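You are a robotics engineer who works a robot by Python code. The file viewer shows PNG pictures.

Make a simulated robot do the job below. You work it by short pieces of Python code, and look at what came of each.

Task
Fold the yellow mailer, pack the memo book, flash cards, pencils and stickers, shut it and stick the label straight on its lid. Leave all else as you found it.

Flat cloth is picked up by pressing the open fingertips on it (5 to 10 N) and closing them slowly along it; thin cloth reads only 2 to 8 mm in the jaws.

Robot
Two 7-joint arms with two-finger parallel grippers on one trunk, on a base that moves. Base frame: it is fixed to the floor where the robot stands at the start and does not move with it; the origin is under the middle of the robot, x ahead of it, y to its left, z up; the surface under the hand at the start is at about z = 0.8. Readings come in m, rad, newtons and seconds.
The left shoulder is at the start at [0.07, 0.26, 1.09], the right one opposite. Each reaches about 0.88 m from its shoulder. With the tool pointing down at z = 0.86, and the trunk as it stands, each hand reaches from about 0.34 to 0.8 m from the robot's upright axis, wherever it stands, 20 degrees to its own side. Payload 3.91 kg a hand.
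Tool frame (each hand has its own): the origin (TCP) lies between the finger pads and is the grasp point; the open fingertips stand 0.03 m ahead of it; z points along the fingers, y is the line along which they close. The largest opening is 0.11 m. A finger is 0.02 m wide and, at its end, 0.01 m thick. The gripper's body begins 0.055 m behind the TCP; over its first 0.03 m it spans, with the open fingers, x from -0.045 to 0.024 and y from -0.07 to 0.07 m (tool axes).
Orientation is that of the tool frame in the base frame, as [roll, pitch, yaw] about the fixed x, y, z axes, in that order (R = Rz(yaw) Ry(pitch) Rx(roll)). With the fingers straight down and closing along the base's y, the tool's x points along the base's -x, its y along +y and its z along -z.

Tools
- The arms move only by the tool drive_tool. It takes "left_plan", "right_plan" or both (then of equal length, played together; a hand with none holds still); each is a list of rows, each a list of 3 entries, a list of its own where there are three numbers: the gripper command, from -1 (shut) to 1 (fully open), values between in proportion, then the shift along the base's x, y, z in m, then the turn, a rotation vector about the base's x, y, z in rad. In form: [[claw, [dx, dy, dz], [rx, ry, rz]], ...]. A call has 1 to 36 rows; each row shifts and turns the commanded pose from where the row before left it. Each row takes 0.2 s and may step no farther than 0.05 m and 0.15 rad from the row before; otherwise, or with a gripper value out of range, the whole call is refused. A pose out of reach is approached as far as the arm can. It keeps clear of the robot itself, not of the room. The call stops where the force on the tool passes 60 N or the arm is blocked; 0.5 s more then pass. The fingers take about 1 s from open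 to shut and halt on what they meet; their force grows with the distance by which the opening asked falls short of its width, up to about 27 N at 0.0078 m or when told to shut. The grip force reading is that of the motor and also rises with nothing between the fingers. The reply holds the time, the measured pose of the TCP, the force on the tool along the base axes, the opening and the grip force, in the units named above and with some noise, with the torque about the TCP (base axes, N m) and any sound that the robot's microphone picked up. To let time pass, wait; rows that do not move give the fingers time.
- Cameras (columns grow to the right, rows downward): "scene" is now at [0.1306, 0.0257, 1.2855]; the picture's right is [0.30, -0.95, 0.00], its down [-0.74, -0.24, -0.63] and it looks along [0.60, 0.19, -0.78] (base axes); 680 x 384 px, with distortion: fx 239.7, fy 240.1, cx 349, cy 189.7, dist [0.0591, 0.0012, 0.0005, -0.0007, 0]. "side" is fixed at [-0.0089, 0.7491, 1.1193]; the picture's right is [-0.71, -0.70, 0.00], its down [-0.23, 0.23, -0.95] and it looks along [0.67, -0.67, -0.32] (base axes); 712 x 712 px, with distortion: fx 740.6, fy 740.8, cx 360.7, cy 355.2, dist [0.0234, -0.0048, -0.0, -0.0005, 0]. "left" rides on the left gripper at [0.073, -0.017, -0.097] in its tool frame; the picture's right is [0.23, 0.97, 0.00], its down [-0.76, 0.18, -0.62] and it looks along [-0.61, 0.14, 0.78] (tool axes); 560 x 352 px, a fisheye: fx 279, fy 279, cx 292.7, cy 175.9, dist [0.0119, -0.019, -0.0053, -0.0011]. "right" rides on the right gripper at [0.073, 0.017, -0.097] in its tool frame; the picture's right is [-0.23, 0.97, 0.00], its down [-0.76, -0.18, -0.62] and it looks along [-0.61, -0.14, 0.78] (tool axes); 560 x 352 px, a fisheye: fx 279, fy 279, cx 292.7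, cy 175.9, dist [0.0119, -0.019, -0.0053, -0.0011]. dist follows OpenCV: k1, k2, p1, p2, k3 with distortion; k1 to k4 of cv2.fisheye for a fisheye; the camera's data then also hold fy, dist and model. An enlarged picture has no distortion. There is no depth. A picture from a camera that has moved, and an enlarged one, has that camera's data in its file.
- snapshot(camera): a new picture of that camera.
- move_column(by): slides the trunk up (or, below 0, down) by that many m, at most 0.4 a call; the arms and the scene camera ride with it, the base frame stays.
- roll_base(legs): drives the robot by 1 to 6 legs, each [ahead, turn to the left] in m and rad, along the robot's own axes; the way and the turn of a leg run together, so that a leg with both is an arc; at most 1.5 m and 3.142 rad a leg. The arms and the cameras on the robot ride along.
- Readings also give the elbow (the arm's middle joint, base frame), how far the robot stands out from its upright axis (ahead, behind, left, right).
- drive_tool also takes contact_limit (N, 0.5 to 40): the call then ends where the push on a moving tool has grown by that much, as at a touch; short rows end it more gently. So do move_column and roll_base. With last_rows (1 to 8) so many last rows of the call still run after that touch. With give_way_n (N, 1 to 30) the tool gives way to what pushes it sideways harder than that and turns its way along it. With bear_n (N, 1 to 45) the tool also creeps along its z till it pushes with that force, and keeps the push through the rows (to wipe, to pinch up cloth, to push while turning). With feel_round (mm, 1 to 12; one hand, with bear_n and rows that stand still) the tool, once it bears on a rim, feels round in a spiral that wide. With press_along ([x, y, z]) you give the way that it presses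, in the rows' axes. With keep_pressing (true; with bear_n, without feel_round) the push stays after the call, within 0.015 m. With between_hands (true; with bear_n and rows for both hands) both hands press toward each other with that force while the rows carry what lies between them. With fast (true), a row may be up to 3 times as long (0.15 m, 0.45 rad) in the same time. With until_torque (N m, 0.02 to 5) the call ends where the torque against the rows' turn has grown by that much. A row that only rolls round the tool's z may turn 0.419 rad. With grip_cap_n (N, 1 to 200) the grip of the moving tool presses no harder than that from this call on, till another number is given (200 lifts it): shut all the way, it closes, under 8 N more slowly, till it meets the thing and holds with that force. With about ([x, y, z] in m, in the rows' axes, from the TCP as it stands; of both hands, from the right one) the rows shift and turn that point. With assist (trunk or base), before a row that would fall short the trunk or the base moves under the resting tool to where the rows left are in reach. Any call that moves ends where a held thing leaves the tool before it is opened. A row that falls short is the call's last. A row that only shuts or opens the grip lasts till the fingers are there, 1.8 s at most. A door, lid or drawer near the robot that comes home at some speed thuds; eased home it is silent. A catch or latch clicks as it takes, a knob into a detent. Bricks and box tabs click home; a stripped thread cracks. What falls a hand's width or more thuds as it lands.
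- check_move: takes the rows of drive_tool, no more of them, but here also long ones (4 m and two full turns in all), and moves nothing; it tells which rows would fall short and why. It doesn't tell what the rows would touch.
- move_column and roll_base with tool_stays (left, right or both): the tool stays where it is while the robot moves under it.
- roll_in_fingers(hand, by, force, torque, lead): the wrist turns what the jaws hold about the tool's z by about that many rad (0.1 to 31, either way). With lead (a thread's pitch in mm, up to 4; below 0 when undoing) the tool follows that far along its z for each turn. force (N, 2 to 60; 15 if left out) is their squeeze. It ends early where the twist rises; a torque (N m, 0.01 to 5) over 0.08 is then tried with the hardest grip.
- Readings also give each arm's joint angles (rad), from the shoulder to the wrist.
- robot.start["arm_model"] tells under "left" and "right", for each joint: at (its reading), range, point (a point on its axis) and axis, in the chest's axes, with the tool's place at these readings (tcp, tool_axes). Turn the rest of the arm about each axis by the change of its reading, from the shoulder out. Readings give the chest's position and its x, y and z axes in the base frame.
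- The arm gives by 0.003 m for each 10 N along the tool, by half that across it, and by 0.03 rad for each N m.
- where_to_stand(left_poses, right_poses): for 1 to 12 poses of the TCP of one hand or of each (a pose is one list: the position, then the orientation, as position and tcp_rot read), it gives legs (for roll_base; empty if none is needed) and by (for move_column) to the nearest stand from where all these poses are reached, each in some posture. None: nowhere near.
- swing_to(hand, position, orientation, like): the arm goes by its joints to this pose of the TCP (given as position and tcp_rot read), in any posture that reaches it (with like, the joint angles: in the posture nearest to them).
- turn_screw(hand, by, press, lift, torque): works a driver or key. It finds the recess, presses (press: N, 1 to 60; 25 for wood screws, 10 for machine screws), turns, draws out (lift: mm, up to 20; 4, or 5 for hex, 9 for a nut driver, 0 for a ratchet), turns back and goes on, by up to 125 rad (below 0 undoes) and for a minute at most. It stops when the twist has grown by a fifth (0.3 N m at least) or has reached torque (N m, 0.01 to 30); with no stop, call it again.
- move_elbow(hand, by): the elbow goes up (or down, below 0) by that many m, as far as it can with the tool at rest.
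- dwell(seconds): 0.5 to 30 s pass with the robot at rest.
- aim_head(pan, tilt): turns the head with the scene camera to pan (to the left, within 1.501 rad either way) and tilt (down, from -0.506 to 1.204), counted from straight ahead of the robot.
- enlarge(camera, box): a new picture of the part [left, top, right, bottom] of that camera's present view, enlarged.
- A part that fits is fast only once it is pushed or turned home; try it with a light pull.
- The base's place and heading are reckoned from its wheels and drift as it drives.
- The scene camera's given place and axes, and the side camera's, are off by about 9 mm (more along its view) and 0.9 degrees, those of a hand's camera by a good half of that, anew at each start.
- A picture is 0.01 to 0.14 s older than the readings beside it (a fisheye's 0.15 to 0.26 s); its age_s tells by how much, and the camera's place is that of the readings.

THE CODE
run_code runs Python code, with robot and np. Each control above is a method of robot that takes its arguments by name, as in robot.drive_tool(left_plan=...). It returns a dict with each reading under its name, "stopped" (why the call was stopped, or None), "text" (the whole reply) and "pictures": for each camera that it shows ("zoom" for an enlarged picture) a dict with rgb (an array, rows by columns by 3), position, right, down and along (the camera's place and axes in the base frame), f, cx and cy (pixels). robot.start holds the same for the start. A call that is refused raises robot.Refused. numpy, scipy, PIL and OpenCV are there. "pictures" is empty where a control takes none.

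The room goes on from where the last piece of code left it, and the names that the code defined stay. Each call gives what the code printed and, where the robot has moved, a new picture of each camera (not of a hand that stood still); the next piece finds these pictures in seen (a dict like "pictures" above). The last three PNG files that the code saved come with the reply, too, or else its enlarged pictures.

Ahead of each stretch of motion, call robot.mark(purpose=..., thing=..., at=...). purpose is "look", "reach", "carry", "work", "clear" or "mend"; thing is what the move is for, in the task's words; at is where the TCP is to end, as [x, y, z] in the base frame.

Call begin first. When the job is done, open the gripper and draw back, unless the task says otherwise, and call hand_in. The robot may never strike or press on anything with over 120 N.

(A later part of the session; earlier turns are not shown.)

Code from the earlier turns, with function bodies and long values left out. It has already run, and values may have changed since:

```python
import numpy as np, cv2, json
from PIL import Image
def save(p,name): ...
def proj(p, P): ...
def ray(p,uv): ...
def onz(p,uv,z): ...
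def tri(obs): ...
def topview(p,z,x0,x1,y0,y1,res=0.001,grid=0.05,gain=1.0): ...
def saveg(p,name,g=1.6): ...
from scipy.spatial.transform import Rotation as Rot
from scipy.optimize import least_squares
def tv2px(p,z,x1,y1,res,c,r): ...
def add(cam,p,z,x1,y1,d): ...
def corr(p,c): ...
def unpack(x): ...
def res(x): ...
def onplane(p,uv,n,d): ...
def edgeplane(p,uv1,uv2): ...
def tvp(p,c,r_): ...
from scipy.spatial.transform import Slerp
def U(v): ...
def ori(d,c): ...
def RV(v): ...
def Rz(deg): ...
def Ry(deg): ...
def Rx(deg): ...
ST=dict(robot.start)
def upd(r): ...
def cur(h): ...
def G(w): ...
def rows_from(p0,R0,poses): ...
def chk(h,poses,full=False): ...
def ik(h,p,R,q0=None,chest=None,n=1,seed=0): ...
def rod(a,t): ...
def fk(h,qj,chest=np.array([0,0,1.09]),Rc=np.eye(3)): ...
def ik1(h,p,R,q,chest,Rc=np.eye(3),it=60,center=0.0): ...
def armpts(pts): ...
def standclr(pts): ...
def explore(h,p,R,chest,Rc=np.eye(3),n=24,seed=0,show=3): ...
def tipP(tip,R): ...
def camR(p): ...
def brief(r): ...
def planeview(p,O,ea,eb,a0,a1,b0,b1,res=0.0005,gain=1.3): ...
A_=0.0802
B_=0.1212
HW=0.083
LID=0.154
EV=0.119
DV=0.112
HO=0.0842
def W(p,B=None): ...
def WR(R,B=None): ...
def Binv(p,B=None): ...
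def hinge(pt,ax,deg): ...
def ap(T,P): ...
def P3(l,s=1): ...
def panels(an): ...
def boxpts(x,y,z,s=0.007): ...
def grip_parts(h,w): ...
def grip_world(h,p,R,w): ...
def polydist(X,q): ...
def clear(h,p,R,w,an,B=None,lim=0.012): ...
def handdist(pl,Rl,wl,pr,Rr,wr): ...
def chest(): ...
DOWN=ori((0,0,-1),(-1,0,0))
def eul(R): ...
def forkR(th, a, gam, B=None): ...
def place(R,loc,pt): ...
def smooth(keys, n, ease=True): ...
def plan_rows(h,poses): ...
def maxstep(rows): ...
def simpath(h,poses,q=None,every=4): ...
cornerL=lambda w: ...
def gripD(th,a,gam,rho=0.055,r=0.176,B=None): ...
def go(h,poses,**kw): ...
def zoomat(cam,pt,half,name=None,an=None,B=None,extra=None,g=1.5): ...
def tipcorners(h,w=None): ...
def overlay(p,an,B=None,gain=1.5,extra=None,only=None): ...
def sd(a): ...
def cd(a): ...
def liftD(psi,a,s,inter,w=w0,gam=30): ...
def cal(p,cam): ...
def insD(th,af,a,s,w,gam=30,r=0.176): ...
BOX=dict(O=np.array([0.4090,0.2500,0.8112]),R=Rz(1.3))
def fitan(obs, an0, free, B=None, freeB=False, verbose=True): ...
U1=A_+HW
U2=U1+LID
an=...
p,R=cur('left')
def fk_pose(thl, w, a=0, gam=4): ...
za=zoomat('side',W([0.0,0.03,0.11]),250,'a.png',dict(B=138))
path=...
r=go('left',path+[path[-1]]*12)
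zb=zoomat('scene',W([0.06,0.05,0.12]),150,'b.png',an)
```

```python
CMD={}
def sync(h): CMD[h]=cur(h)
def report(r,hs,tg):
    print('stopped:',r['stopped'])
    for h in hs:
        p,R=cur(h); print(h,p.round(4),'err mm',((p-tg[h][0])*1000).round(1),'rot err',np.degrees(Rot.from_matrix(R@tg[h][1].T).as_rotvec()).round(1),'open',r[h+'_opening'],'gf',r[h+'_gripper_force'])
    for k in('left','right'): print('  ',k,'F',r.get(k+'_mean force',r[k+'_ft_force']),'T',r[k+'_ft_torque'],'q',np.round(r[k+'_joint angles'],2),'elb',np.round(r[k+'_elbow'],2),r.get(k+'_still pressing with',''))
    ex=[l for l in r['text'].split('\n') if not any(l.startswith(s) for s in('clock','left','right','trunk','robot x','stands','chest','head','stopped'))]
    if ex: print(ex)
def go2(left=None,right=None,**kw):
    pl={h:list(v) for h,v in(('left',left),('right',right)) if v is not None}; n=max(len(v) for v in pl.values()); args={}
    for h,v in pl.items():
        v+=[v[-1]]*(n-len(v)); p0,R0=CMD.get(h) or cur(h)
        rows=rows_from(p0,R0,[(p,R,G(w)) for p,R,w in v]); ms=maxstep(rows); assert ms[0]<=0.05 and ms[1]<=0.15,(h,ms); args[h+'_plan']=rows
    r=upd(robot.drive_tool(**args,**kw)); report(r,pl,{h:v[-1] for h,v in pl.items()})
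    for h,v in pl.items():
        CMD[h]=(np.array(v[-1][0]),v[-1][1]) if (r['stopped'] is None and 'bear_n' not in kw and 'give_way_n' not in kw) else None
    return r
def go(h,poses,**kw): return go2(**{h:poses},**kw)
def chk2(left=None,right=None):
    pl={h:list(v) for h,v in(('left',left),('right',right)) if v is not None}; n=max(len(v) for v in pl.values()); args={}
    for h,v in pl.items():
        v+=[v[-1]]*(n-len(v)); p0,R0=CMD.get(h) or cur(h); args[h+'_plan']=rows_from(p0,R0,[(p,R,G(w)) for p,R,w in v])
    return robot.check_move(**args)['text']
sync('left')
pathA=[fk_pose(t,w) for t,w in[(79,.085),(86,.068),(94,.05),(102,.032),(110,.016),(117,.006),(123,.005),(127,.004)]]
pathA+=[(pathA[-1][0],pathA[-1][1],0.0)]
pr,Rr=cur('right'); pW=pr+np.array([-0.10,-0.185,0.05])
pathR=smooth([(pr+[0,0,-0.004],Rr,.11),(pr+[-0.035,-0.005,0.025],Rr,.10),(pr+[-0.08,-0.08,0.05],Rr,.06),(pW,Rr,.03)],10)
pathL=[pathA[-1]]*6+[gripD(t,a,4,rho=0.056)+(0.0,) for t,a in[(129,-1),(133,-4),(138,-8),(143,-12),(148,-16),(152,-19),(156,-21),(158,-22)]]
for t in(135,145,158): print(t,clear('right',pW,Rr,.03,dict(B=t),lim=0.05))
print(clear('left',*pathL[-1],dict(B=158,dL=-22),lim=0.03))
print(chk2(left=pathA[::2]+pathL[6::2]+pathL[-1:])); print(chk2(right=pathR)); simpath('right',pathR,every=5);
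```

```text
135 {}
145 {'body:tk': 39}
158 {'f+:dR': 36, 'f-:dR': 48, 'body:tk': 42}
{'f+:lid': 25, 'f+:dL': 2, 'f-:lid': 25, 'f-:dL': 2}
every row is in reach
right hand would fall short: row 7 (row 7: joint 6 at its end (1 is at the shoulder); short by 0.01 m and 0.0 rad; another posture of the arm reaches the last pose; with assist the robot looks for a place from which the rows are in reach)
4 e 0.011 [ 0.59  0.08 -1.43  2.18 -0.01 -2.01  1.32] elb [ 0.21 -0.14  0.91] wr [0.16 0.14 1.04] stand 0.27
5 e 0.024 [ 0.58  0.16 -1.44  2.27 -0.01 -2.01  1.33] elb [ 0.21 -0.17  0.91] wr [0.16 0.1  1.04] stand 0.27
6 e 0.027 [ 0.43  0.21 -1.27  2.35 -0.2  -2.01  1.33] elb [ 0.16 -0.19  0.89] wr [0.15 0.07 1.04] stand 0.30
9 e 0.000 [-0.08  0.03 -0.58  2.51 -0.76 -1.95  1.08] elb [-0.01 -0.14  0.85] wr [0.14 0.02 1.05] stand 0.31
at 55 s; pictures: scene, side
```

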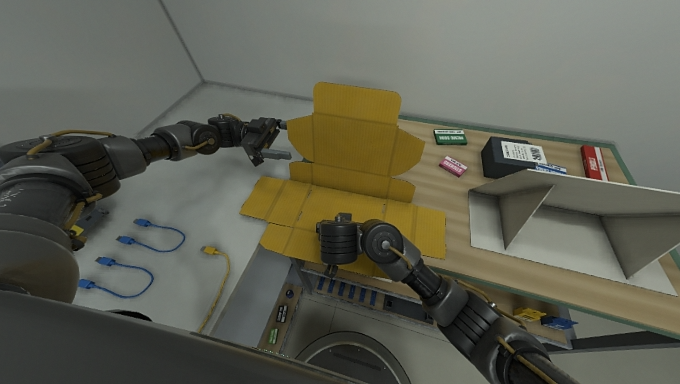

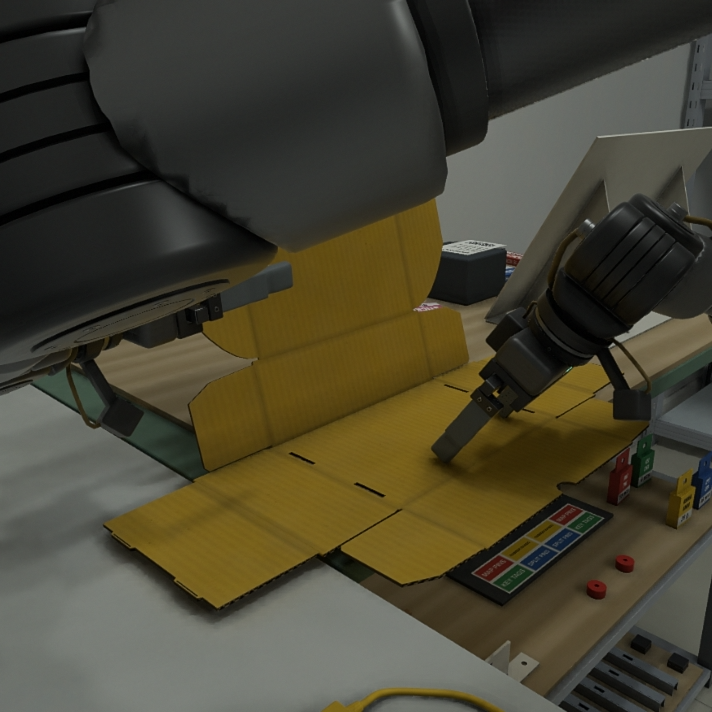

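```python
for tilt,yaw,tip in[(48,30,(0.275,0.045,0.85)),(50,40,(0.27,0.06,0.85)),(45,35,(0.27,0.05,0.84))]:
    RW=WR(Rz(yaw)@Ry(-tilt)@DOWN); pW=tipP(tip,RW)
    pathR=smooth([(pr+[0,0,-0.004],Rr,.11),(pr+[-0.025,-0.005,0.022],WR(Rz(10)@Ry(-39)@DOWN),.10),(pr+[-0.06,-0.09,0.04],WR(Rz(yaw*.7)@Ry(-tilt+2)@DOWN),.06),(pW,RW,.03)],10)
    print(tilt,yaw,[clear('right',pW,RW,.03,dict(B=t),lim=0.035) for t in(140,150,158)]); print(chk2(right=pathR)); simpath('right',pathR,every=5)
    print([clear('right',*k,dict(B=128),lim=0.008) for k in pathR])
```

```text
48 30 [{'f+:eFR': 31, 'f+:z': 43, 'f-:z': 43}, {'f+:eFR': 31, 'f+:z': 43, 'f-:z': 43}, {'f+:eFR': 31, 'f+:z': 43, 'f-:z': 43}]
every row is in reach
4 e 0.000 [ 0.4   0.11 -1.1   2.2  -0.76 -1.79  1.54] elb [ 0.15 -0.16  0.88] wr [0.17 0.1  1.02] stand 0.28
9 e 0.000 [ 0.38  0.51 -1.06  2.5  -1.06 -1.5   1.8 ] elb [ 0.14 -0.31  0.91] wr [ 0.14 -0.04  1.  ] stand 0.26
[{}, {}, {}, {}, {}, {}, {}, {}, {}, {}]
50 40 [{'f+:eFR': 31, 'f+:z': 42, 'f-:eFR': 32, 'f-:z': 42}, {'f+:eFR': 31, 'f+:z': 42, 'f-:eFR': 32, 'f-:z': 42}, {'f+:eFR': 31, 'f+:z': 42, 'f-:eFR': 32, 'f-:z': 42}]
every row is in reach
4 e 0.000 [ 0.42  0.13 -1.1   2.2  -0.79 -1.7   1.53] elb [ 0.16 -0.17  0.89] wr [0.17 0.1  1.01] stand 0.28
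9 e 0.000 [ 0.91  0.41 -1.65  2.5  -1.46 -1.49  2.67] elb [ 0.28 -0.27  1.  ] wr [ 0.14 -0.05  0.99] stand 0.17
[{}, {}, {}, {}, {}, {}, {}, {}, {}, {}]
45 35 [{'f+:eFR': 23, 'f+:z': 33, 'f-:eFR': 29, 'f-:z': 33}, {'f+:eFR': 23, 'f+:z': 33, 'f-:eFR': 29, 'f-:z': 33}, {'f+:eFR': 23, 'f+:z': 33, 'f-:eFR': 29, 'f-:z': 33}]
every row is in reach
4 e 0.000 [ 0.31  0.08 -0.99  2.2  -0.73 -1.76  1.35] elb [ 0.13 -0.15  0.87] wr [0.18 0.1  1.02] stand 0.29
9 e 0.000 [ 0.07  0.47 -0.78  2.47 -0.65 -1.36  1.05] elb [ 0.04 -0.3   0.88] wr [ 0.14 -0.04  1.  ] stand 0.30
[{}, {}, {}, {}, {}, {}, {}, {}, {}, {}]
at 55 s; pictures: scene, side
```

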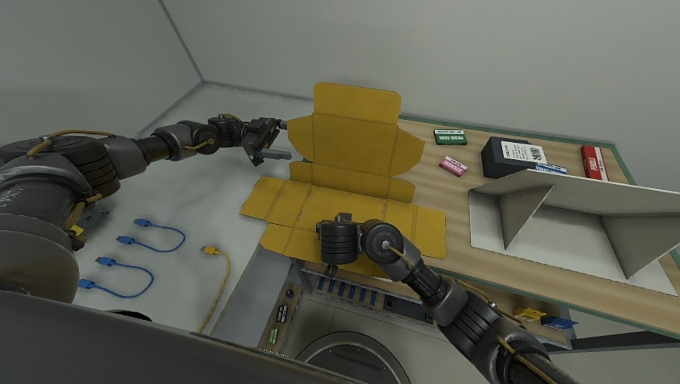

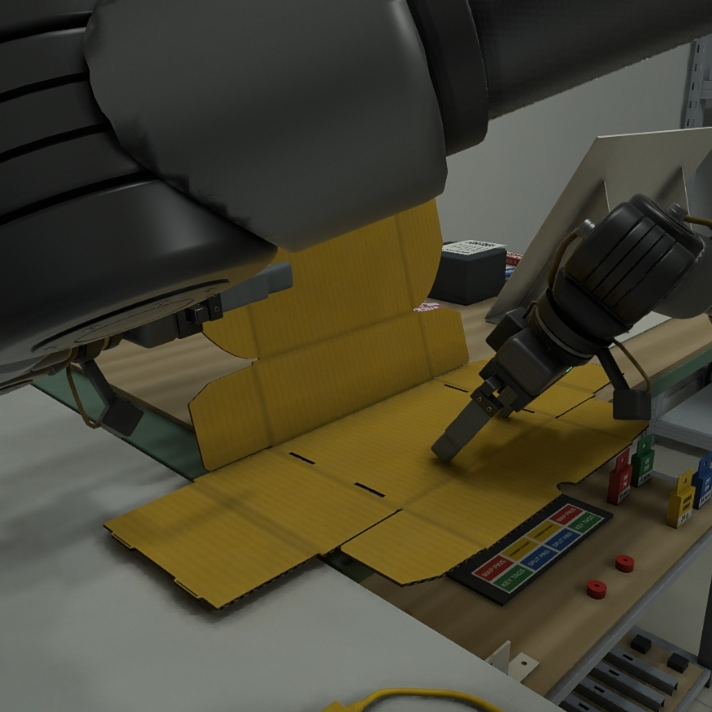

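```python
robot.mark(purpose='work',thing='yellow mailer back wall',at=[float(a) for a in pathL[-1][0]])
r=go('left',pathA+[pathA[-1]])
sync('right'); pr,Rr=cur('right')
RW=WR(Rz(30)@Ry(-48)@DOWN); pW=tipP((0.275,0.055,0.85),RW)
pathR=[(pr+[0,0,0.008],Rr,.11)]+smooth([(pr+[0,0,0.008],Rr,.11),(pr+[-0.025,-0.005,0.025],WR(Rz(10)@Ry(-39)@DOWN),.10),(pr+[-0.06,-0.09,0.04],WR(Rz(21)@Ry(-46)@DOWN),.06),(pW,RW,.03)],9)
pathL=[pathA[-1]]*7+[gripD(t,a,4,rho=0.056)+(0.0,) for t,a in[(129,-1),(133,-4),(138,-8),(143,-12),(148,-16),(152,-19),(156,-21),(158,-22)]]
r=go2(left=pathL+[pathL[-1]]*8,right=pathR)
za=zoomat('side',W([-0.03,0.0,0.06]),250,'a.png',dict(B=158,dL=-22)); zb=zoomat('scene',W([-0.02,0.05,0.06]),130,'b.png',dict(B=158,dL=-22))
```

```text
stopped: None
left [0.3831 0.4179 0.9552] err mm [1.6 0.5 2. ] rot err [-0.4 -0.2  0.1] open 0.0024 gf 26.8
   left F [-0.13, 0.24, 0.39] T [-0.12, 0.05, -0.01] q [ 1.03  1.09 -1.76  1.5   0.34  1.22  0.53] elb [0.15 0.7  1.12] 
   right F [0.82, -1.4, 19.2] T [-0.02, -0.2, -0.1] q [ 0.49 -0.12 -1.06  1.73 -0.76 -1.75  1.67] elb [ 0.18 -0.07  0.91] 20
stopped: None
left [0.3322 0.4116 0.9017] err mm [ 1.5 -0.   3.8] rot err [-0.8 -1.2  0. ] open 0.0045 gf 27.0
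right [0.2565 0.0442 0.8641] err mm [ 0.5  0.8 -6. ] rot err [-0.5  0.3  0.3] open 0.0294 gf 0.1
   left F [1.57, 1.45, 8.31] T [-0.45, -0.53, 0.22] q [ 1.47  1.07 -2.27  1.66 -0.1   1.01 -0.44] elb [0.18 0.69 1.19] 
   right F [-0.15, 0.03, 0.08] T [-0.02, 0.03, 0.0] q [ 0.37  0.47 -1.04  2.47 -1.13 -1.51  1.83] elb [ 0.14 -0.29  0.91]
at 62 s; pictures: scene, right, left, side, a.png, b.png
```

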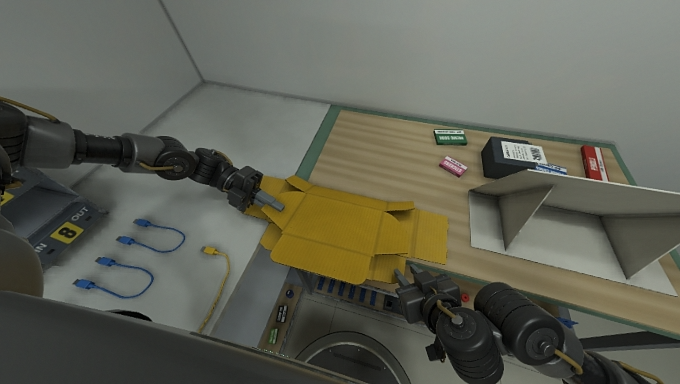

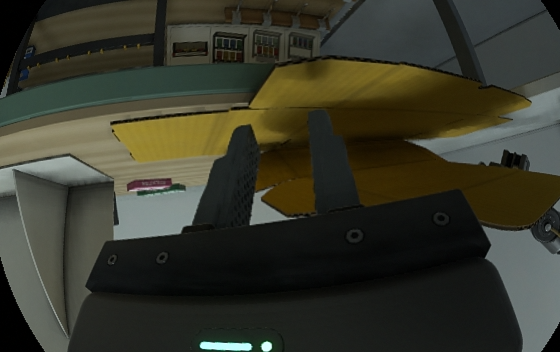

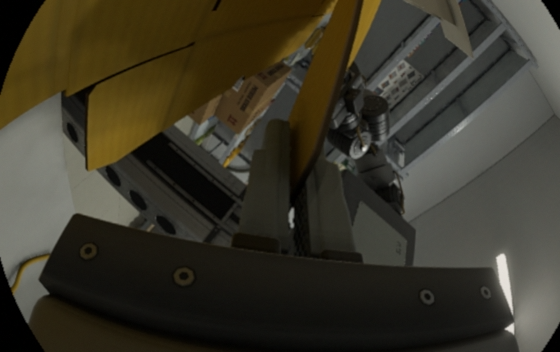

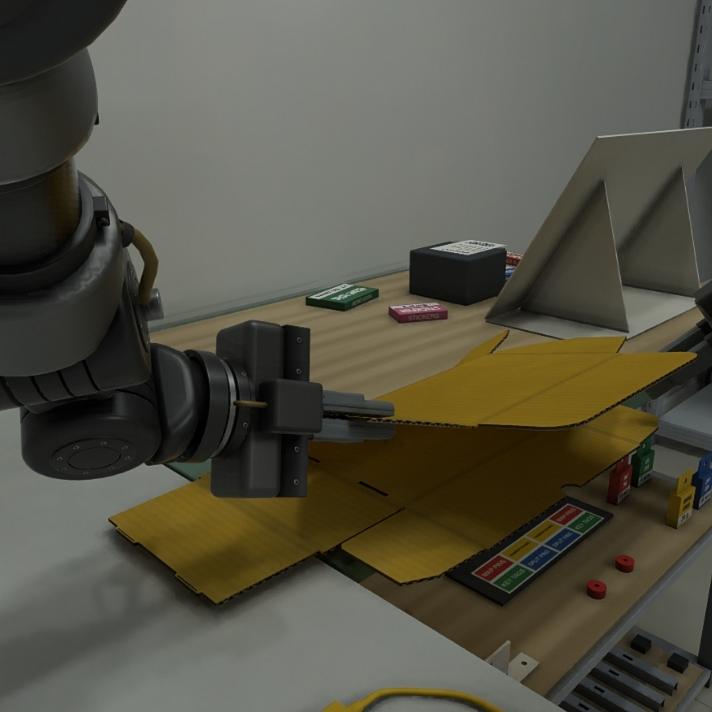

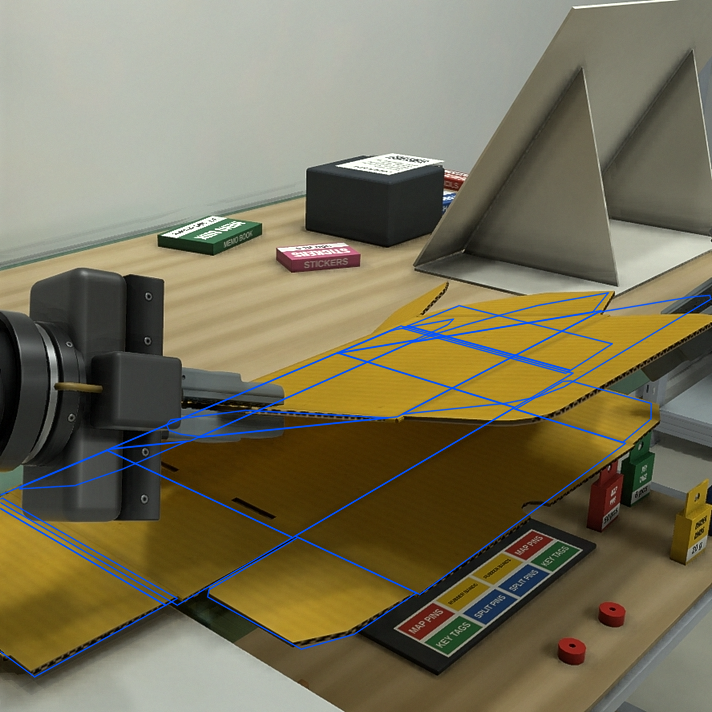

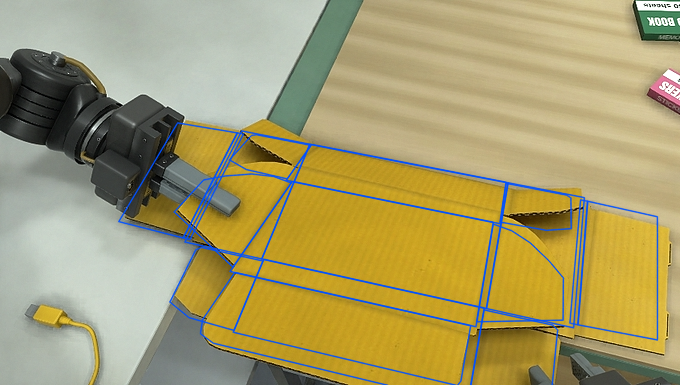

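```python
za=zoomat('scene',W([0.05,-0.15,0.03]),50,'a.png'); zb=zoomat('scene',W([0.05,0.15,0.03]),50,'b.png'); zc=zoomat('right',W([0.04,-0.14,0.04]),70,'c.png',g=2.0)
```

```text
at 62 s; pictures: a.png, b.png, c.png
```

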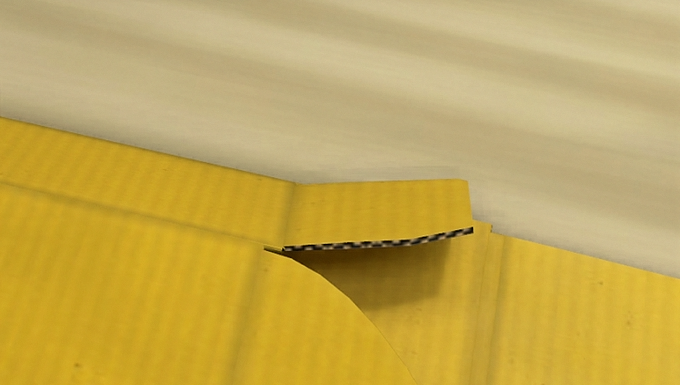

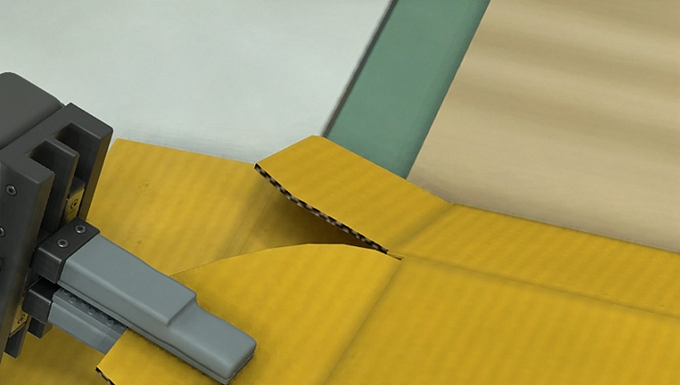

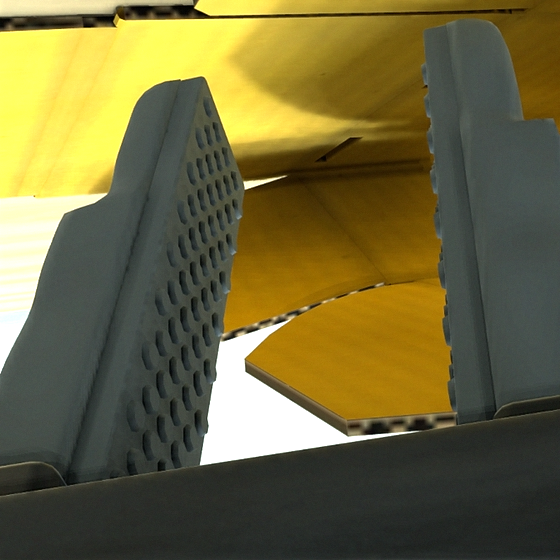

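```python
zd=zoomat('scene',W([-0.02,0.0,0.03]),130,'c.png')
obs=[(za,'oR',(A_,-(B_+HO+.004),0),(492,223)),(za,'B',(U1,-EV,-.003),(285,247)),(za,'B',(A_,-EV,-.003),(297,182)),(za,'eBR',(A_+.066,-.194,-.003),(473,227)),(za,'eBR',(A_+.004,-.193,-.003),(467,180)),
     (zb,'B',(U1,EV,-.003),(389,250)),(zb,'B',(A_,EV,-.003),(452,204)),(zb,'eBL',(A_+.066,.194,-.003),(255,164)),(zb,'eBL',(A_+.004,.193,-.003),(314,135)),(zb,'iL',(.0735,.2915,0),(119,139)),(zb,'dL',(U1+.066,.186,-.003),(97,367)),
     (zc,'dR',(U1+.066,-.186,0),(245,360)),(zc,'dR',(U1+.123,-.186,0),(347,421))]
an,Bn=fitan(obs,dict(B=145,lid=20,dL=-22,eBL=-20,eBR=-20),['B','lid','dL','dR','eBL','eBR'],freeB=True)
Image.fromarray(overlay(zd,an,Bn)).save('c.png')
zs=zoomat('side',W([-0.03,0.0,0.06]),250,'b.png',an,Bn)
```

```text
{'B': 145.4, 'lid': 21.8, 'dL': 7.2, 'dR': -1.9, 'eBL': -17.9, 'eBR': -15.9} [-8.7 -5.8 -1.6] res [ 4.6  3.9  3.8  2.8  4.   4.7  1.7  1.9  1.7  6.5 26.9  2.   0.4]
at 62 s; pictures: c.png, b.png
```

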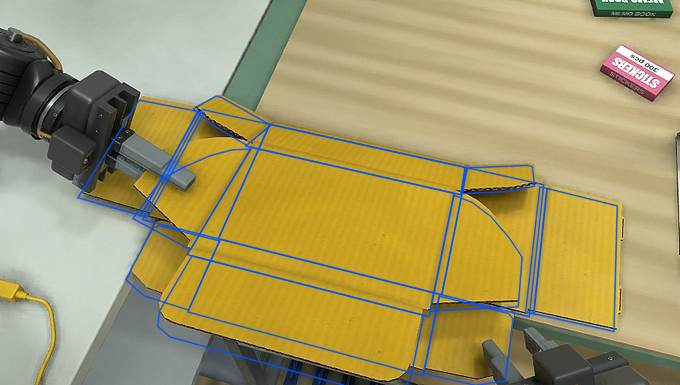

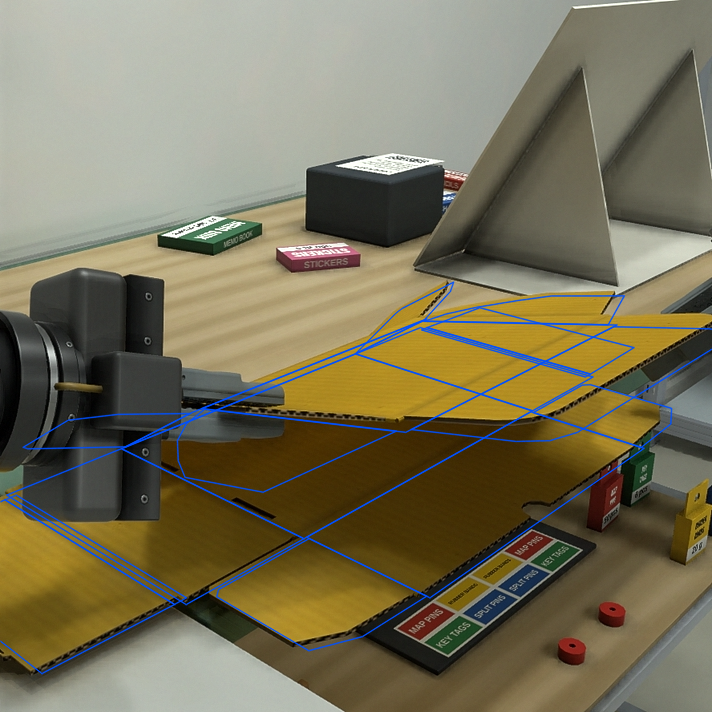

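```python
path=[gripD(t,a,4,rho=0.056)+(0.0,) for t,a in[(155,-20),(150,-17),(144,-13),(137,-7),(130,-2),(123,0),(115,0),(107,0),(100,0),(94,0),(89,0),(86,0)]]
path+=[gripD(t,0,4,rho=0.056)+(w,) for t,w in[(84,.02),(83,.05),(82,.08),(82,.10)]]
robot.mark(purpose='work',thing='yellow mailer back wall',at=[float(a) for a in path[-1][0]])
r=go('left',path+[path[-1]]*5)
za=zoomat('side',W([0.03,0.03,0.08]),250,'a.png',dict(B=82)); zb=zoomat('scene',W([0.03,0.02,0.12]),150,'b.png',dict(B=82))
```

```text
Traceback (most recent call last):
  File "code34", line 5, in <module>
    r=go('left',path+[path[-1]]*5)
  File "code29", line 20, in go
    def go(h,poses,**kw): return go2(**{h:poses},**kw)
                                 ~~~^^^^^^^^^^^^^^^^^^
  File "code29", line 15, in go2
    rows=rows_from(p0,R0,[(p,R,G(w)) for p,R,w in v]); ms=maxstep(rows); assert ms[0]<=0.05 and ms[1]<=0.15,(h,ms); args[h+'_plan']=rows
                                                                                ^^^^^^^^^^^^^^^^^^^^^^^^^^^
AssertionError: ('left', (np.float64(0.024555170514840737), np.float64(0.1608689976497864)))
at 62 s; pictures: none, as the robot has not moved
```

```python
def subdivide(pl):
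    n=max(len(v) for v in pl.values()); pl={h:list(v)+[v[-1]]*(n-len(v)) for h,v in pl.items()}
    prev={h:(CMD.get(h) or cur(h))+(ST[h+'_opening'],) for h in pl}; out={h:[] for h in pl}
    for i in range(n):
        k=1
        for h in pl:
            p,R,w=pl[h][i]; k=max(k,int(np.ceil(np.linalg.norm(p-prev[h][0])/0.049)),int(np.ceil(Rot.from_matrix(R@prev[h][1].T).magnitude()/0.149)))
        for h in pl:
            p,R,w=pl[h][i]; p0,R0,w0_=prev[h]; rv=Rot.from_matrix(R@R0.T).as_rotvec()
            for j in range(1,k+1): out[h].append((p0+(p-p0)*j/k,RV(rv*j/k)@R0,w))
            prev[h]=(np.array(p,float),R,w)
    return out
def go2(left=None,right=None,**kw):
    pl=subdivide({h:v for h,v in(('left',left),('right',right)) if v is not None}); args={}
    for h,v in pl.items():
        p0,R0=CMD.get(h) or cur(h); args[h+'_plan']=rows_from(p0,R0,[(p,R,G(w)) for p,R,w in v]); assert len(v)<=36,len(v)
    r=upd(robot.drive_tool(**args,**kw)); report(r,pl,{h:v[-1] for h,v in pl.items()})
    for h,v in pl.items():
        CMD[h]=(np.array(v[-1][0]),v[-1][1]) if (r['stopped'] is None and 'bear_n' not in kw and 'give_way_n' not in kw) else None
    return r
path=[gripD(t,a,4,rho=0.056)+(0.0,) for t,a in[(155,-20),(150,-17),(144,-13),(138,-8),(132,-3),(125,0),(117,0),(109,0),(101,0),(94,0),(89,0),(86,0)]]
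path+=[gripD(t,0,4,rho=0.056)+(w,) for t,w in[(84,.02),(83,.05),(82,.08),(82,.10)]]
r=go('left',path+[path[-1]]*5)
za=zoomat('side',W([0.03,0.03,0.08]),250,'a.png',dict(B=82)); zb=zoomat('scene',W([0.03,0.02,0.12]),150,'b.png',dict(B=82))
```

```text
stopped: None
left [0.5111 0.4215 0.9856] err mm [-0.2  1.1  0.3] rot err [-0.2  0.  -0.1] open 0.0993 gf 0.0
   left F [-0.03, -0.08, -0.03] T [0.01, -0.02, -0.01] q [ 1.06  0.84 -1.4   1.05 -0.23  1.38  1.11] elb [0.22 0.64 1.1 ] 
   right F [-0.06, -0.04, 0.06] T [0.0, -0.03, 0.01] q [ 0.37  0.47 -1.04  2.47 -1.13 -1.51  1.83] elb [ 0.14 -0.29  0.91]
at 68 s; pictures: scene, left, side, a.png, b.png
```

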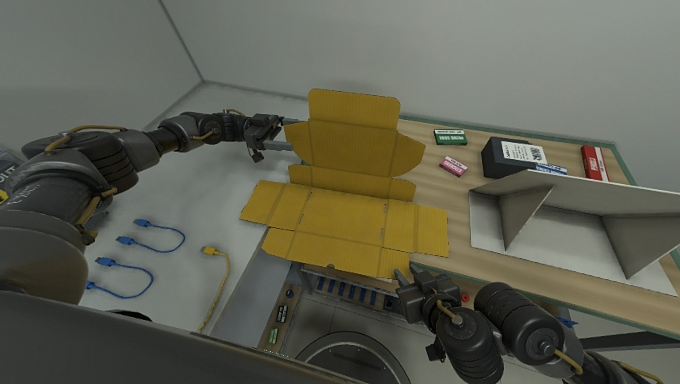

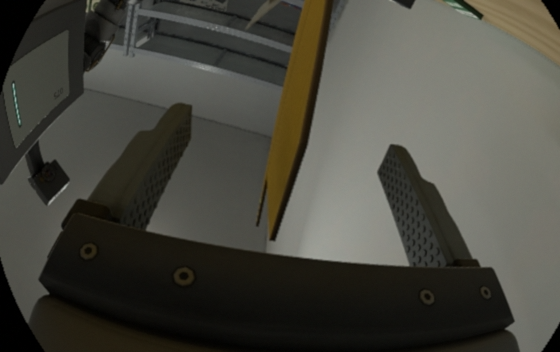

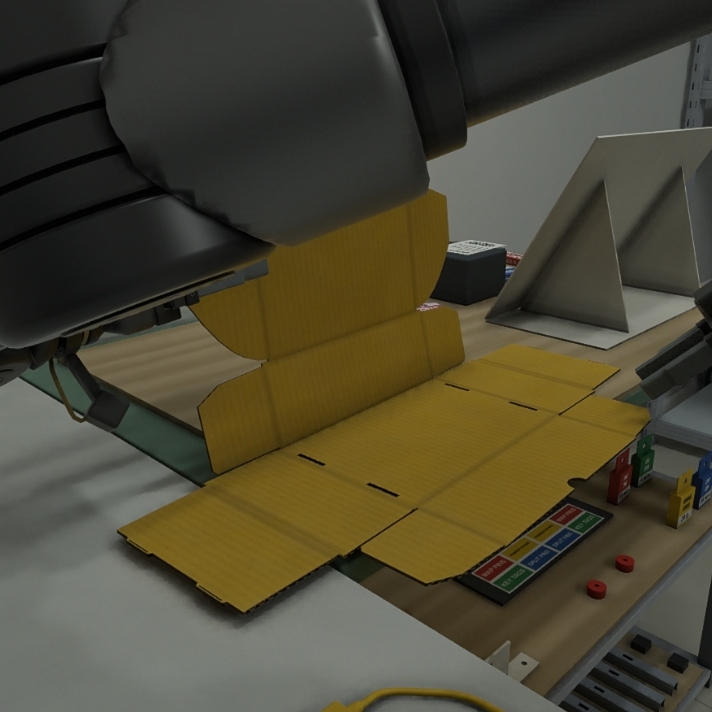

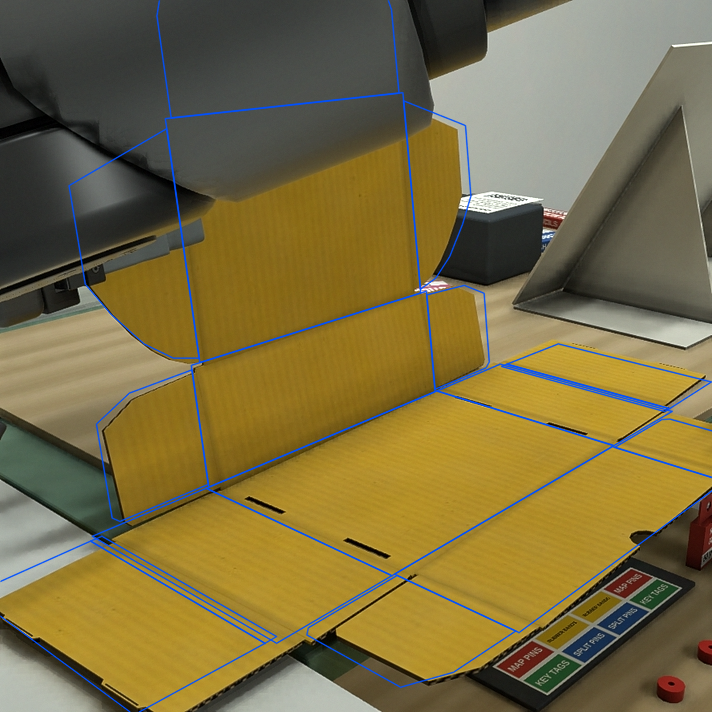

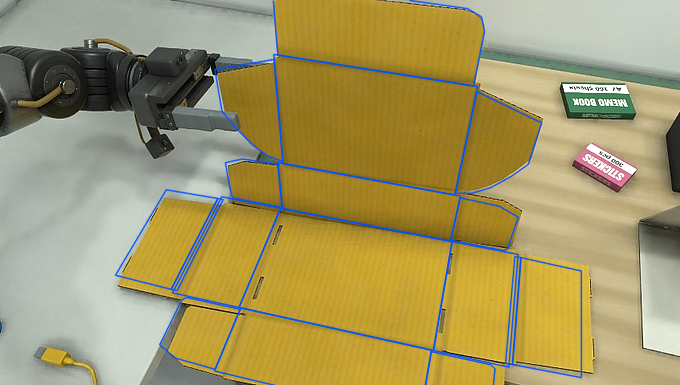

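```python
SL=lambda su,sv:(su*0.042,sv*0.1157,0)
obs=[(zb,'iR',(.0735,-.2915),(590,266)),(zb,'iR',(-.0735,-.2915),(592,373)),(zb,'base',SL(1,1),(278,235)),(zb,'base',SL(-1,1),(258,288)),(zb,'base',SL(-1,-1),(442,321)),
(za,'base',SL(1,1),(265,504)),(za,'base',SL(-1,1),(367,548)),(za,'base',SL(-1,-1),(567,428)),
(za,'B',(U1,EV),(195,370)),(za,'B',(U1,-EV),(421,295)),(za,'eBL',(A_+.066,.194),(104,428)),(za,'eBR',(A_+.066,-.194),(474,294)),(zb,'eBR',(A_+.066,-.194),(522,212)),(zb,'lid',(U2,DV),(275,59)),(zb,'lid',(U2,-DV),(478,88)),(zb,'dR',(U1+.123,-.186),(541,122)),(zb,'dL',(U1+.123,.186),(217,72)),(za,'dR',(U1+.123,-.186),(458,129))]
an,Bn=fitan(obs,dict(B=80,lid=3),['B','lid','dL','dR','eBL','eBR'],freeB=True)
print(Bn['O'],np.degrees(np.arctan2(Bn['R'][1,0],Bn['R'][0,0])))
zb=zoomat('scene',W([-0.0,0.0,0.05]),130,'b.png',an,Bn); Image.fromarray(overlay(za,an,Bn)).save('a.png')
zc=zoomat('right',W([-0.1,-0.1,0.0]),170,'c.png',an,Bn)
```

```text
{'B': 75.3, 'lid': 10.3, 'dL': -5.0, 'dR': -1.8, 'eBL': -1.1, 'eBR': -0.4} [-3.3 -7.9  2.1] res [6.5 2.  0.7 1.  1.2 1.2 1.2 1.4 2.9 4.5 1.6 2.5 1.8 1.1 2.7 4.4 0.1 3.4]
[0.4057 0.2421 0.8112] 3.446183365468925
at 68 s; pictures: b.png, a.png, c.png
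```

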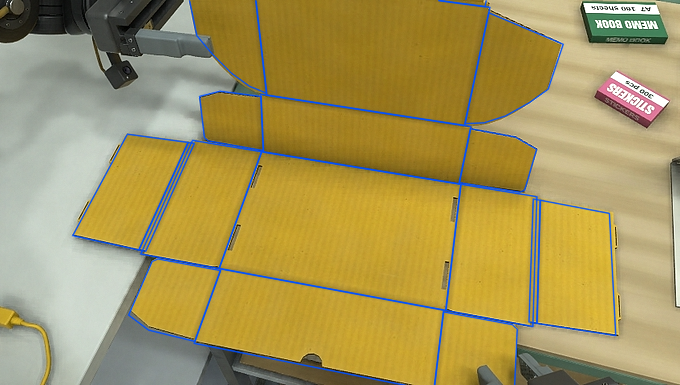

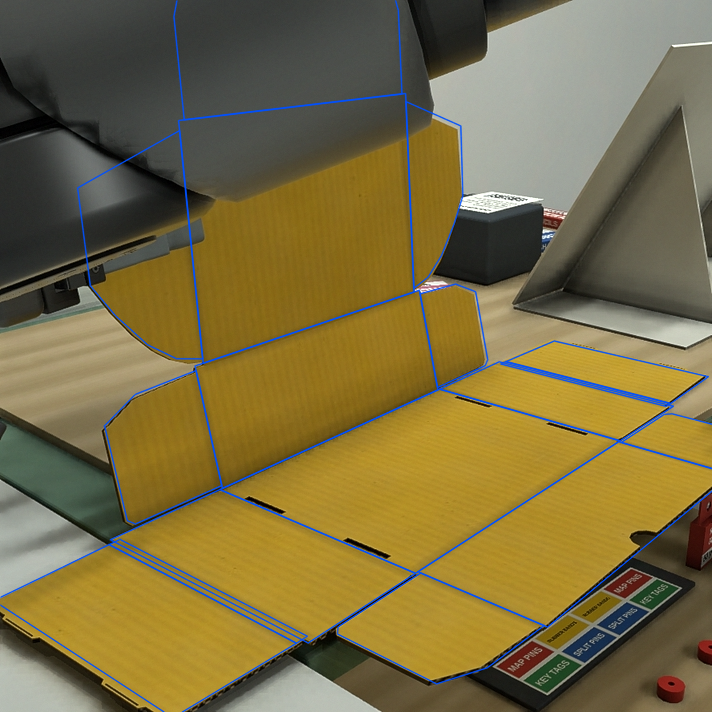

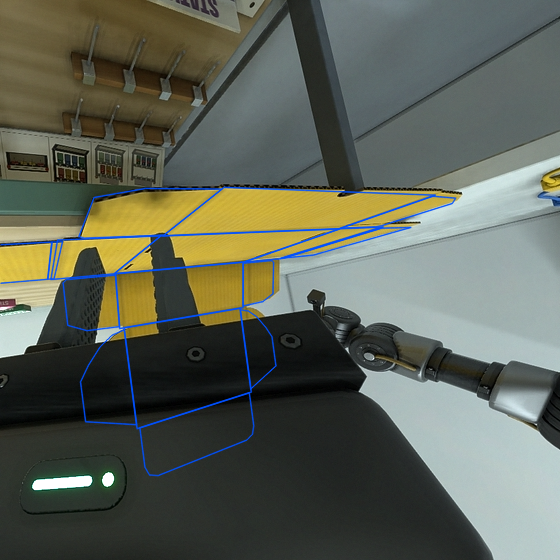

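```python
BOX=dict(O=np.array([0.4057,0.2430,0.8112]),R=Rz(3.4)); AN=dict(B=75.5,lid=10,dL=-4,dR=-2)
robot.mark(purpose='clear',thing='yellow mailer lid',at=[0.511,0.42,1.095])
r=upd(robot.move_column(by=0.11)); brief(r); sync('left'); sync('right')
pl,Rl=cur('left'); pr,Rr=cur('right')
RLh=WR(DOWN); wLh=0.09; pLh=W([0.030,0.05,0.030])
pathL=smooth([(pl,Rl,.10),(pl+[-0.04,0.012,0.0],Rl,.10),(W([0.02,0.13,0.20]),Slerp([0,1],Rot.from_matrix([Rl,RLh]))(0.6).as_matrix(),.09),(pLh+[0,0.005,0.07],RLh,wLh),(pLh+[0,0,0.005],RLh,wLh)],22)
RF=WR(Rz(18)@Ry(-45)@DOWN); topc=[-0.01,-0.01,0.03]
def frontP(th,r=0.066,v=-0.065):
    c=np.array([-A_-r*cd(th)-0.003*sd(th),v,r*sd(th)-0.003*cd(th)])
    # corner of the closed tips that leads along the wall's normal
    n=WR(np.array([sd(th),0,cd(th)])); cs=np.array([[x,y,0.03] for x in(.01,-.01) for y in(.01,-.01)]); k=cs[np.argmax((cs@RF.T)@n)]
    mid=np.array([0,0,0.03]); off=((k-mid)@RF.T)@n
    return W(c)-n*off-RF@mid,RF,0.0
pF0=frontP(-16,0.092)
pathR=smooth([(pr,Rr,.03),(pF0[0]+[-0.012,-0.02,0.05],RF,0.0),pF0],22)
print([ (i,c) for i,c in enumerate(clear('left',*k,AN,lim=0.012) for k in pathL) if c])
print([ (i,{a:b for a,b in c.items() if ':z' not in a}) for i,c in enumerate(clear('right',*k,AN,lim=0.008) for k in pathR) if any(':z' not in a for a in c)])
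sweep=[frontP(t,r_) for t,r_ in[(-15,.082),(-11,.073),(-2,.068),(10,.067),(24,.066),(38,.066),(52,.066),(66,.066),(80,.066),(94,.066),(107,.066),(119,.066),(128,.066),(134,.066),(137,.066)]]
print('hands',[round(handdist(pLh,RLh,wLh,*k),3) for k in sweep[8:]], clear('left',pLh,RLh,wLh,dict(AN,F=137)),clear('right',*sweep[-1],dict(AN,F=137)))
print(chk2(left=pathL,right=pathR)); print(chk2(right=[pF0]+sweep)); q=simpath('right',pathR+sweep,every=6); simpath('left',pathL,every=6);
```

```text
stopped: None
left [0.512  0.4211 1.0949] rot [-1.091  1.413 -2.634] F [0.2, 0.1, -0.4] T [0.0, 0.03, 0.05] open 0.0993 gf 0.0
    q [1.061, 0.846, -1.414, 1.056, -0.166, 1.381, 1.157] elbow [0.2232, 0.6401, 1.2071]
right [0.2571 0.0426 0.9736] rot [-3.135  0.828 -2.586] F [-0.1, -0.4, 0.2] T [0.0, 0.04, 0.04] open 0.0294 gf 0.1
    q [0.368, 0.469, -1.047, 2.468, -1.105, -1.506, 1.817] elbow [0.1384, -0.2957, 1.0174]
t 69.6 base [-0.0819, 0.1102, 0.011] chest [-0.0796, 0.1111, 1.3378]
[(21, {'f+:base': 5, 'f+:z': 16, 'f-:base': 5, 'f-:z': 16})]
[(17, {'f+:F': 5, 'f-:F': 2}), (18, {'f+:F': 8, 'f-:F': 6})]
hands [0.081, 0.065, 0.049, 0.034, 0.024, 0.019, 0.018] {'f+:base': 0, 'f+:z': 11, 'f-:base': 0, 'f-:z': 11} {'f+:F': 5, 'f-:F': 3}
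every row is in reach
every row is in reach
5 e 0.000 [ 0.45  0.35 -1.29  2.35 -1.26 -1.68  2.17] elb [ 0.16 -0.25  1.01] wr [0.11 0.01 1.07] stand 0.27
11 e 0.000 [ 0.62  0.17 -1.69  2.09 -1.2  -1.77  2.54] elb [ 0.21 -0.18  1.03] wr [0.09 0.06 1.02] stand 0.23
17 e 0.000 [ 0.82 -0.04 -2.1   1.82 -0.94 -1.63  2.79] elb [ 0.26 -0.1   1.07] wr [0.09 0.1  0.96] stand 0.18
23 e 0.000 [ 0.94 -0.1  -2.27  1.74 -0.61 -1.5   2.66] elb [ 0.28 -0.08  1.1 ] wr [0.11 0.11 0.94] stand 0.16
29 e 0.000 [ 0.84  0.1  -1.86  1.95 -0.63 -1.59  2.24] elb [ 0.27 -0.15  1.08] wr [0.14 0.11 1.02] stand 0.17
35 e 0.000 [ 0.98  0.11 -1.88  1.79 -0.49 -1.35  2.14] elb [ 0.3  -0.16  1.12] wr [0.23 0.12 1.02] stand 0.14
36 e 0.000 [ 0.98  0.11 -1.89  1.79 -0.47 -1.34  2.12] elb [ 0.31 -0.16  1.12] wr [0.23 0.12 1.02] stand 0.14
5 e 0.000 [ 0.98  1.16 -1.35  1.62 -0.28  0.81  1.3 ] elb [0.13 0.71 1.24] wr [0.4  0.6  1.12] 
11 e 0.000 [ 1.11  1.06 -1.4   1.99 -0.76 -0.12  1.91] elb [0.17 0.69 1.25] wr [0.36 0.48 1.16] 
17 e 0.000 [ 1.28  0.49 -1.62  1.63 -1.32 -0.29  2.67] elb [0.32 0.53 1.24] wr [0.42 0.32 1.12] 
21 e 0.000 [ 1.18  0.36 -1.71  1.36 -1.22 -0.3   2.59] elb [0.32 0.48 1.2 ] wr [0.43 0.29 1.04]
at 70 s; pictures: scene, right, left, side
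```

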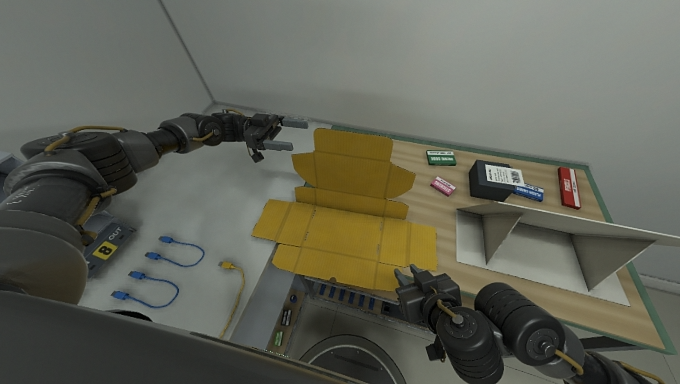

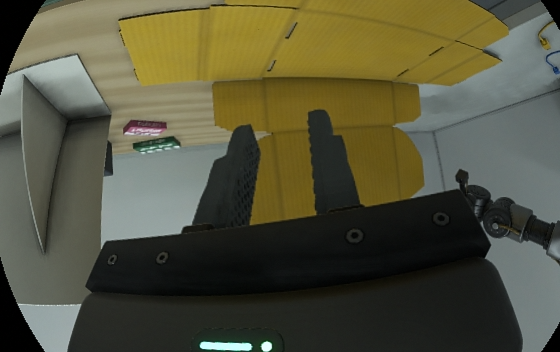

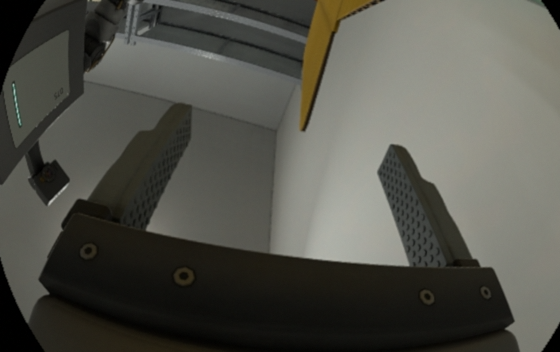

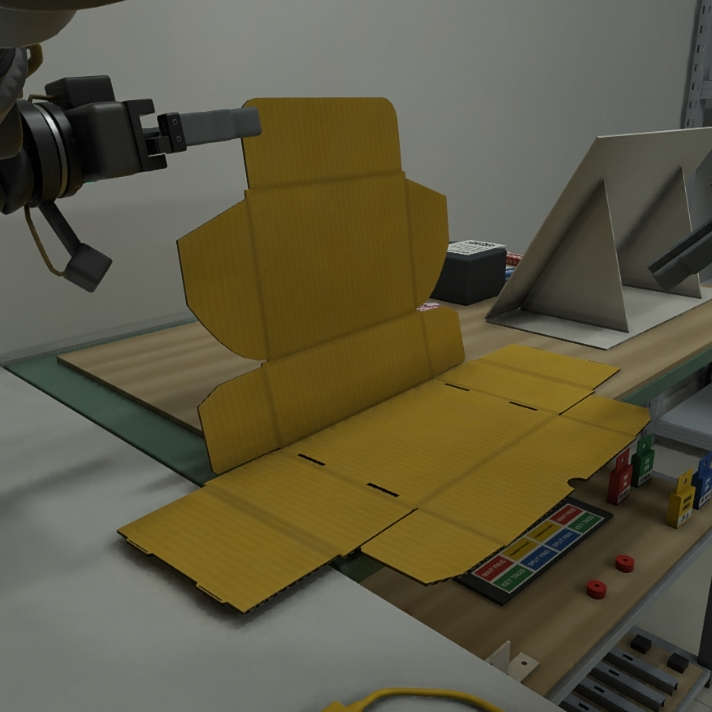

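```python
pLh=W([0.030,0.056,0.030]); wLh=0.085
pathL=smooth([(pl,Rl,.10),(pl+[-0.04,0.012,0.0],Rl,.10),(W([0.02,0.13,0.20]),Slerp([0,1],Rot.from_matrix([Rl,RLh]))(0.6).as_matrix(),.09),(pLh+[0,0.005,0.07],RLh,wLh),(pLh+[0,0,0.003],RLh,wLh)],20)
VF=-0.078; pF0=frontP(-14,0.096,VF)
pathR=smooth([(pr,Rr,.03),(pF0[0]+[-0.010,-0.02,0.05],RF,0.0),pF0],20)
print([ (i,{a:b for a,b in c.items() if ':z' not in a}) for i,c in enumerate(clear('right',*k,AN,lim=0.008) for k in pathR) if any(':z' not in a for a in c)])
robot.mark(purpose='reach',thing='yellow mailer front wall',at=[float(a) for a in pF0[0]])
r=go2(left=pathL,right=pathR)
def press(h,w,n=20,rows=4):
    r=upd(robot.drive_tool(**{h+'_plan':[[G(w),[0,0,0],[0,0,0]]]*rows},bear_n=n,press_along=[0,0,-1],keep_pressing=True)); CMD[h]=None
    print('press',r['stopped'],r[h+'_position'],r[h+'_ft_force'],r[h+'_ft_torque'],r.get(h+'_still pressing with')); return r
robot.mark(purpose='work',thing='yellow mailer',at=[float(a) for a in pLh])
r=press('left',wLh,18,5)
za=zoomat('side',W([-0.05,0.0,0.03]),200,'a.png',AN)
```

```text
[(16, {'f-:F': 6})]
stopped: None
left [0.4301 0.3007 0.8443] err mm [-2.2  0.   0.1] rot err [0.1 0.2 0. ] open 0.0854 gf 0.1
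right [0.2184 0.1491 0.8005] err mm [-1.3  1.9  0. ] rot err [0.3 0.3 0.1] open 0.0002 gf 21.3
   left F [-0.6, -0.4, 0.5] T [0.04, 0.01, -0.01] q [ 1.21  0.37 -1.78  1.38 -1.18 -0.26  2.61] elb [0.32 0.49 1.2 ] 
   right F [-0.8, -0.6, 0.5] T [0.0, 0.0, 0.01] q [ 0.89 -0.13 -2.26  1.74 -0.92 -1.54  2.95] elb [ 0.27 -0.07  1.08] 
press None [0.4304, 0.3009, 0.8417] [-2.2, 0.9, 17.0] [-0.02, 0.07, 0.02] 18
at 77 s; pictures: scene, right, left, side, a.png
```

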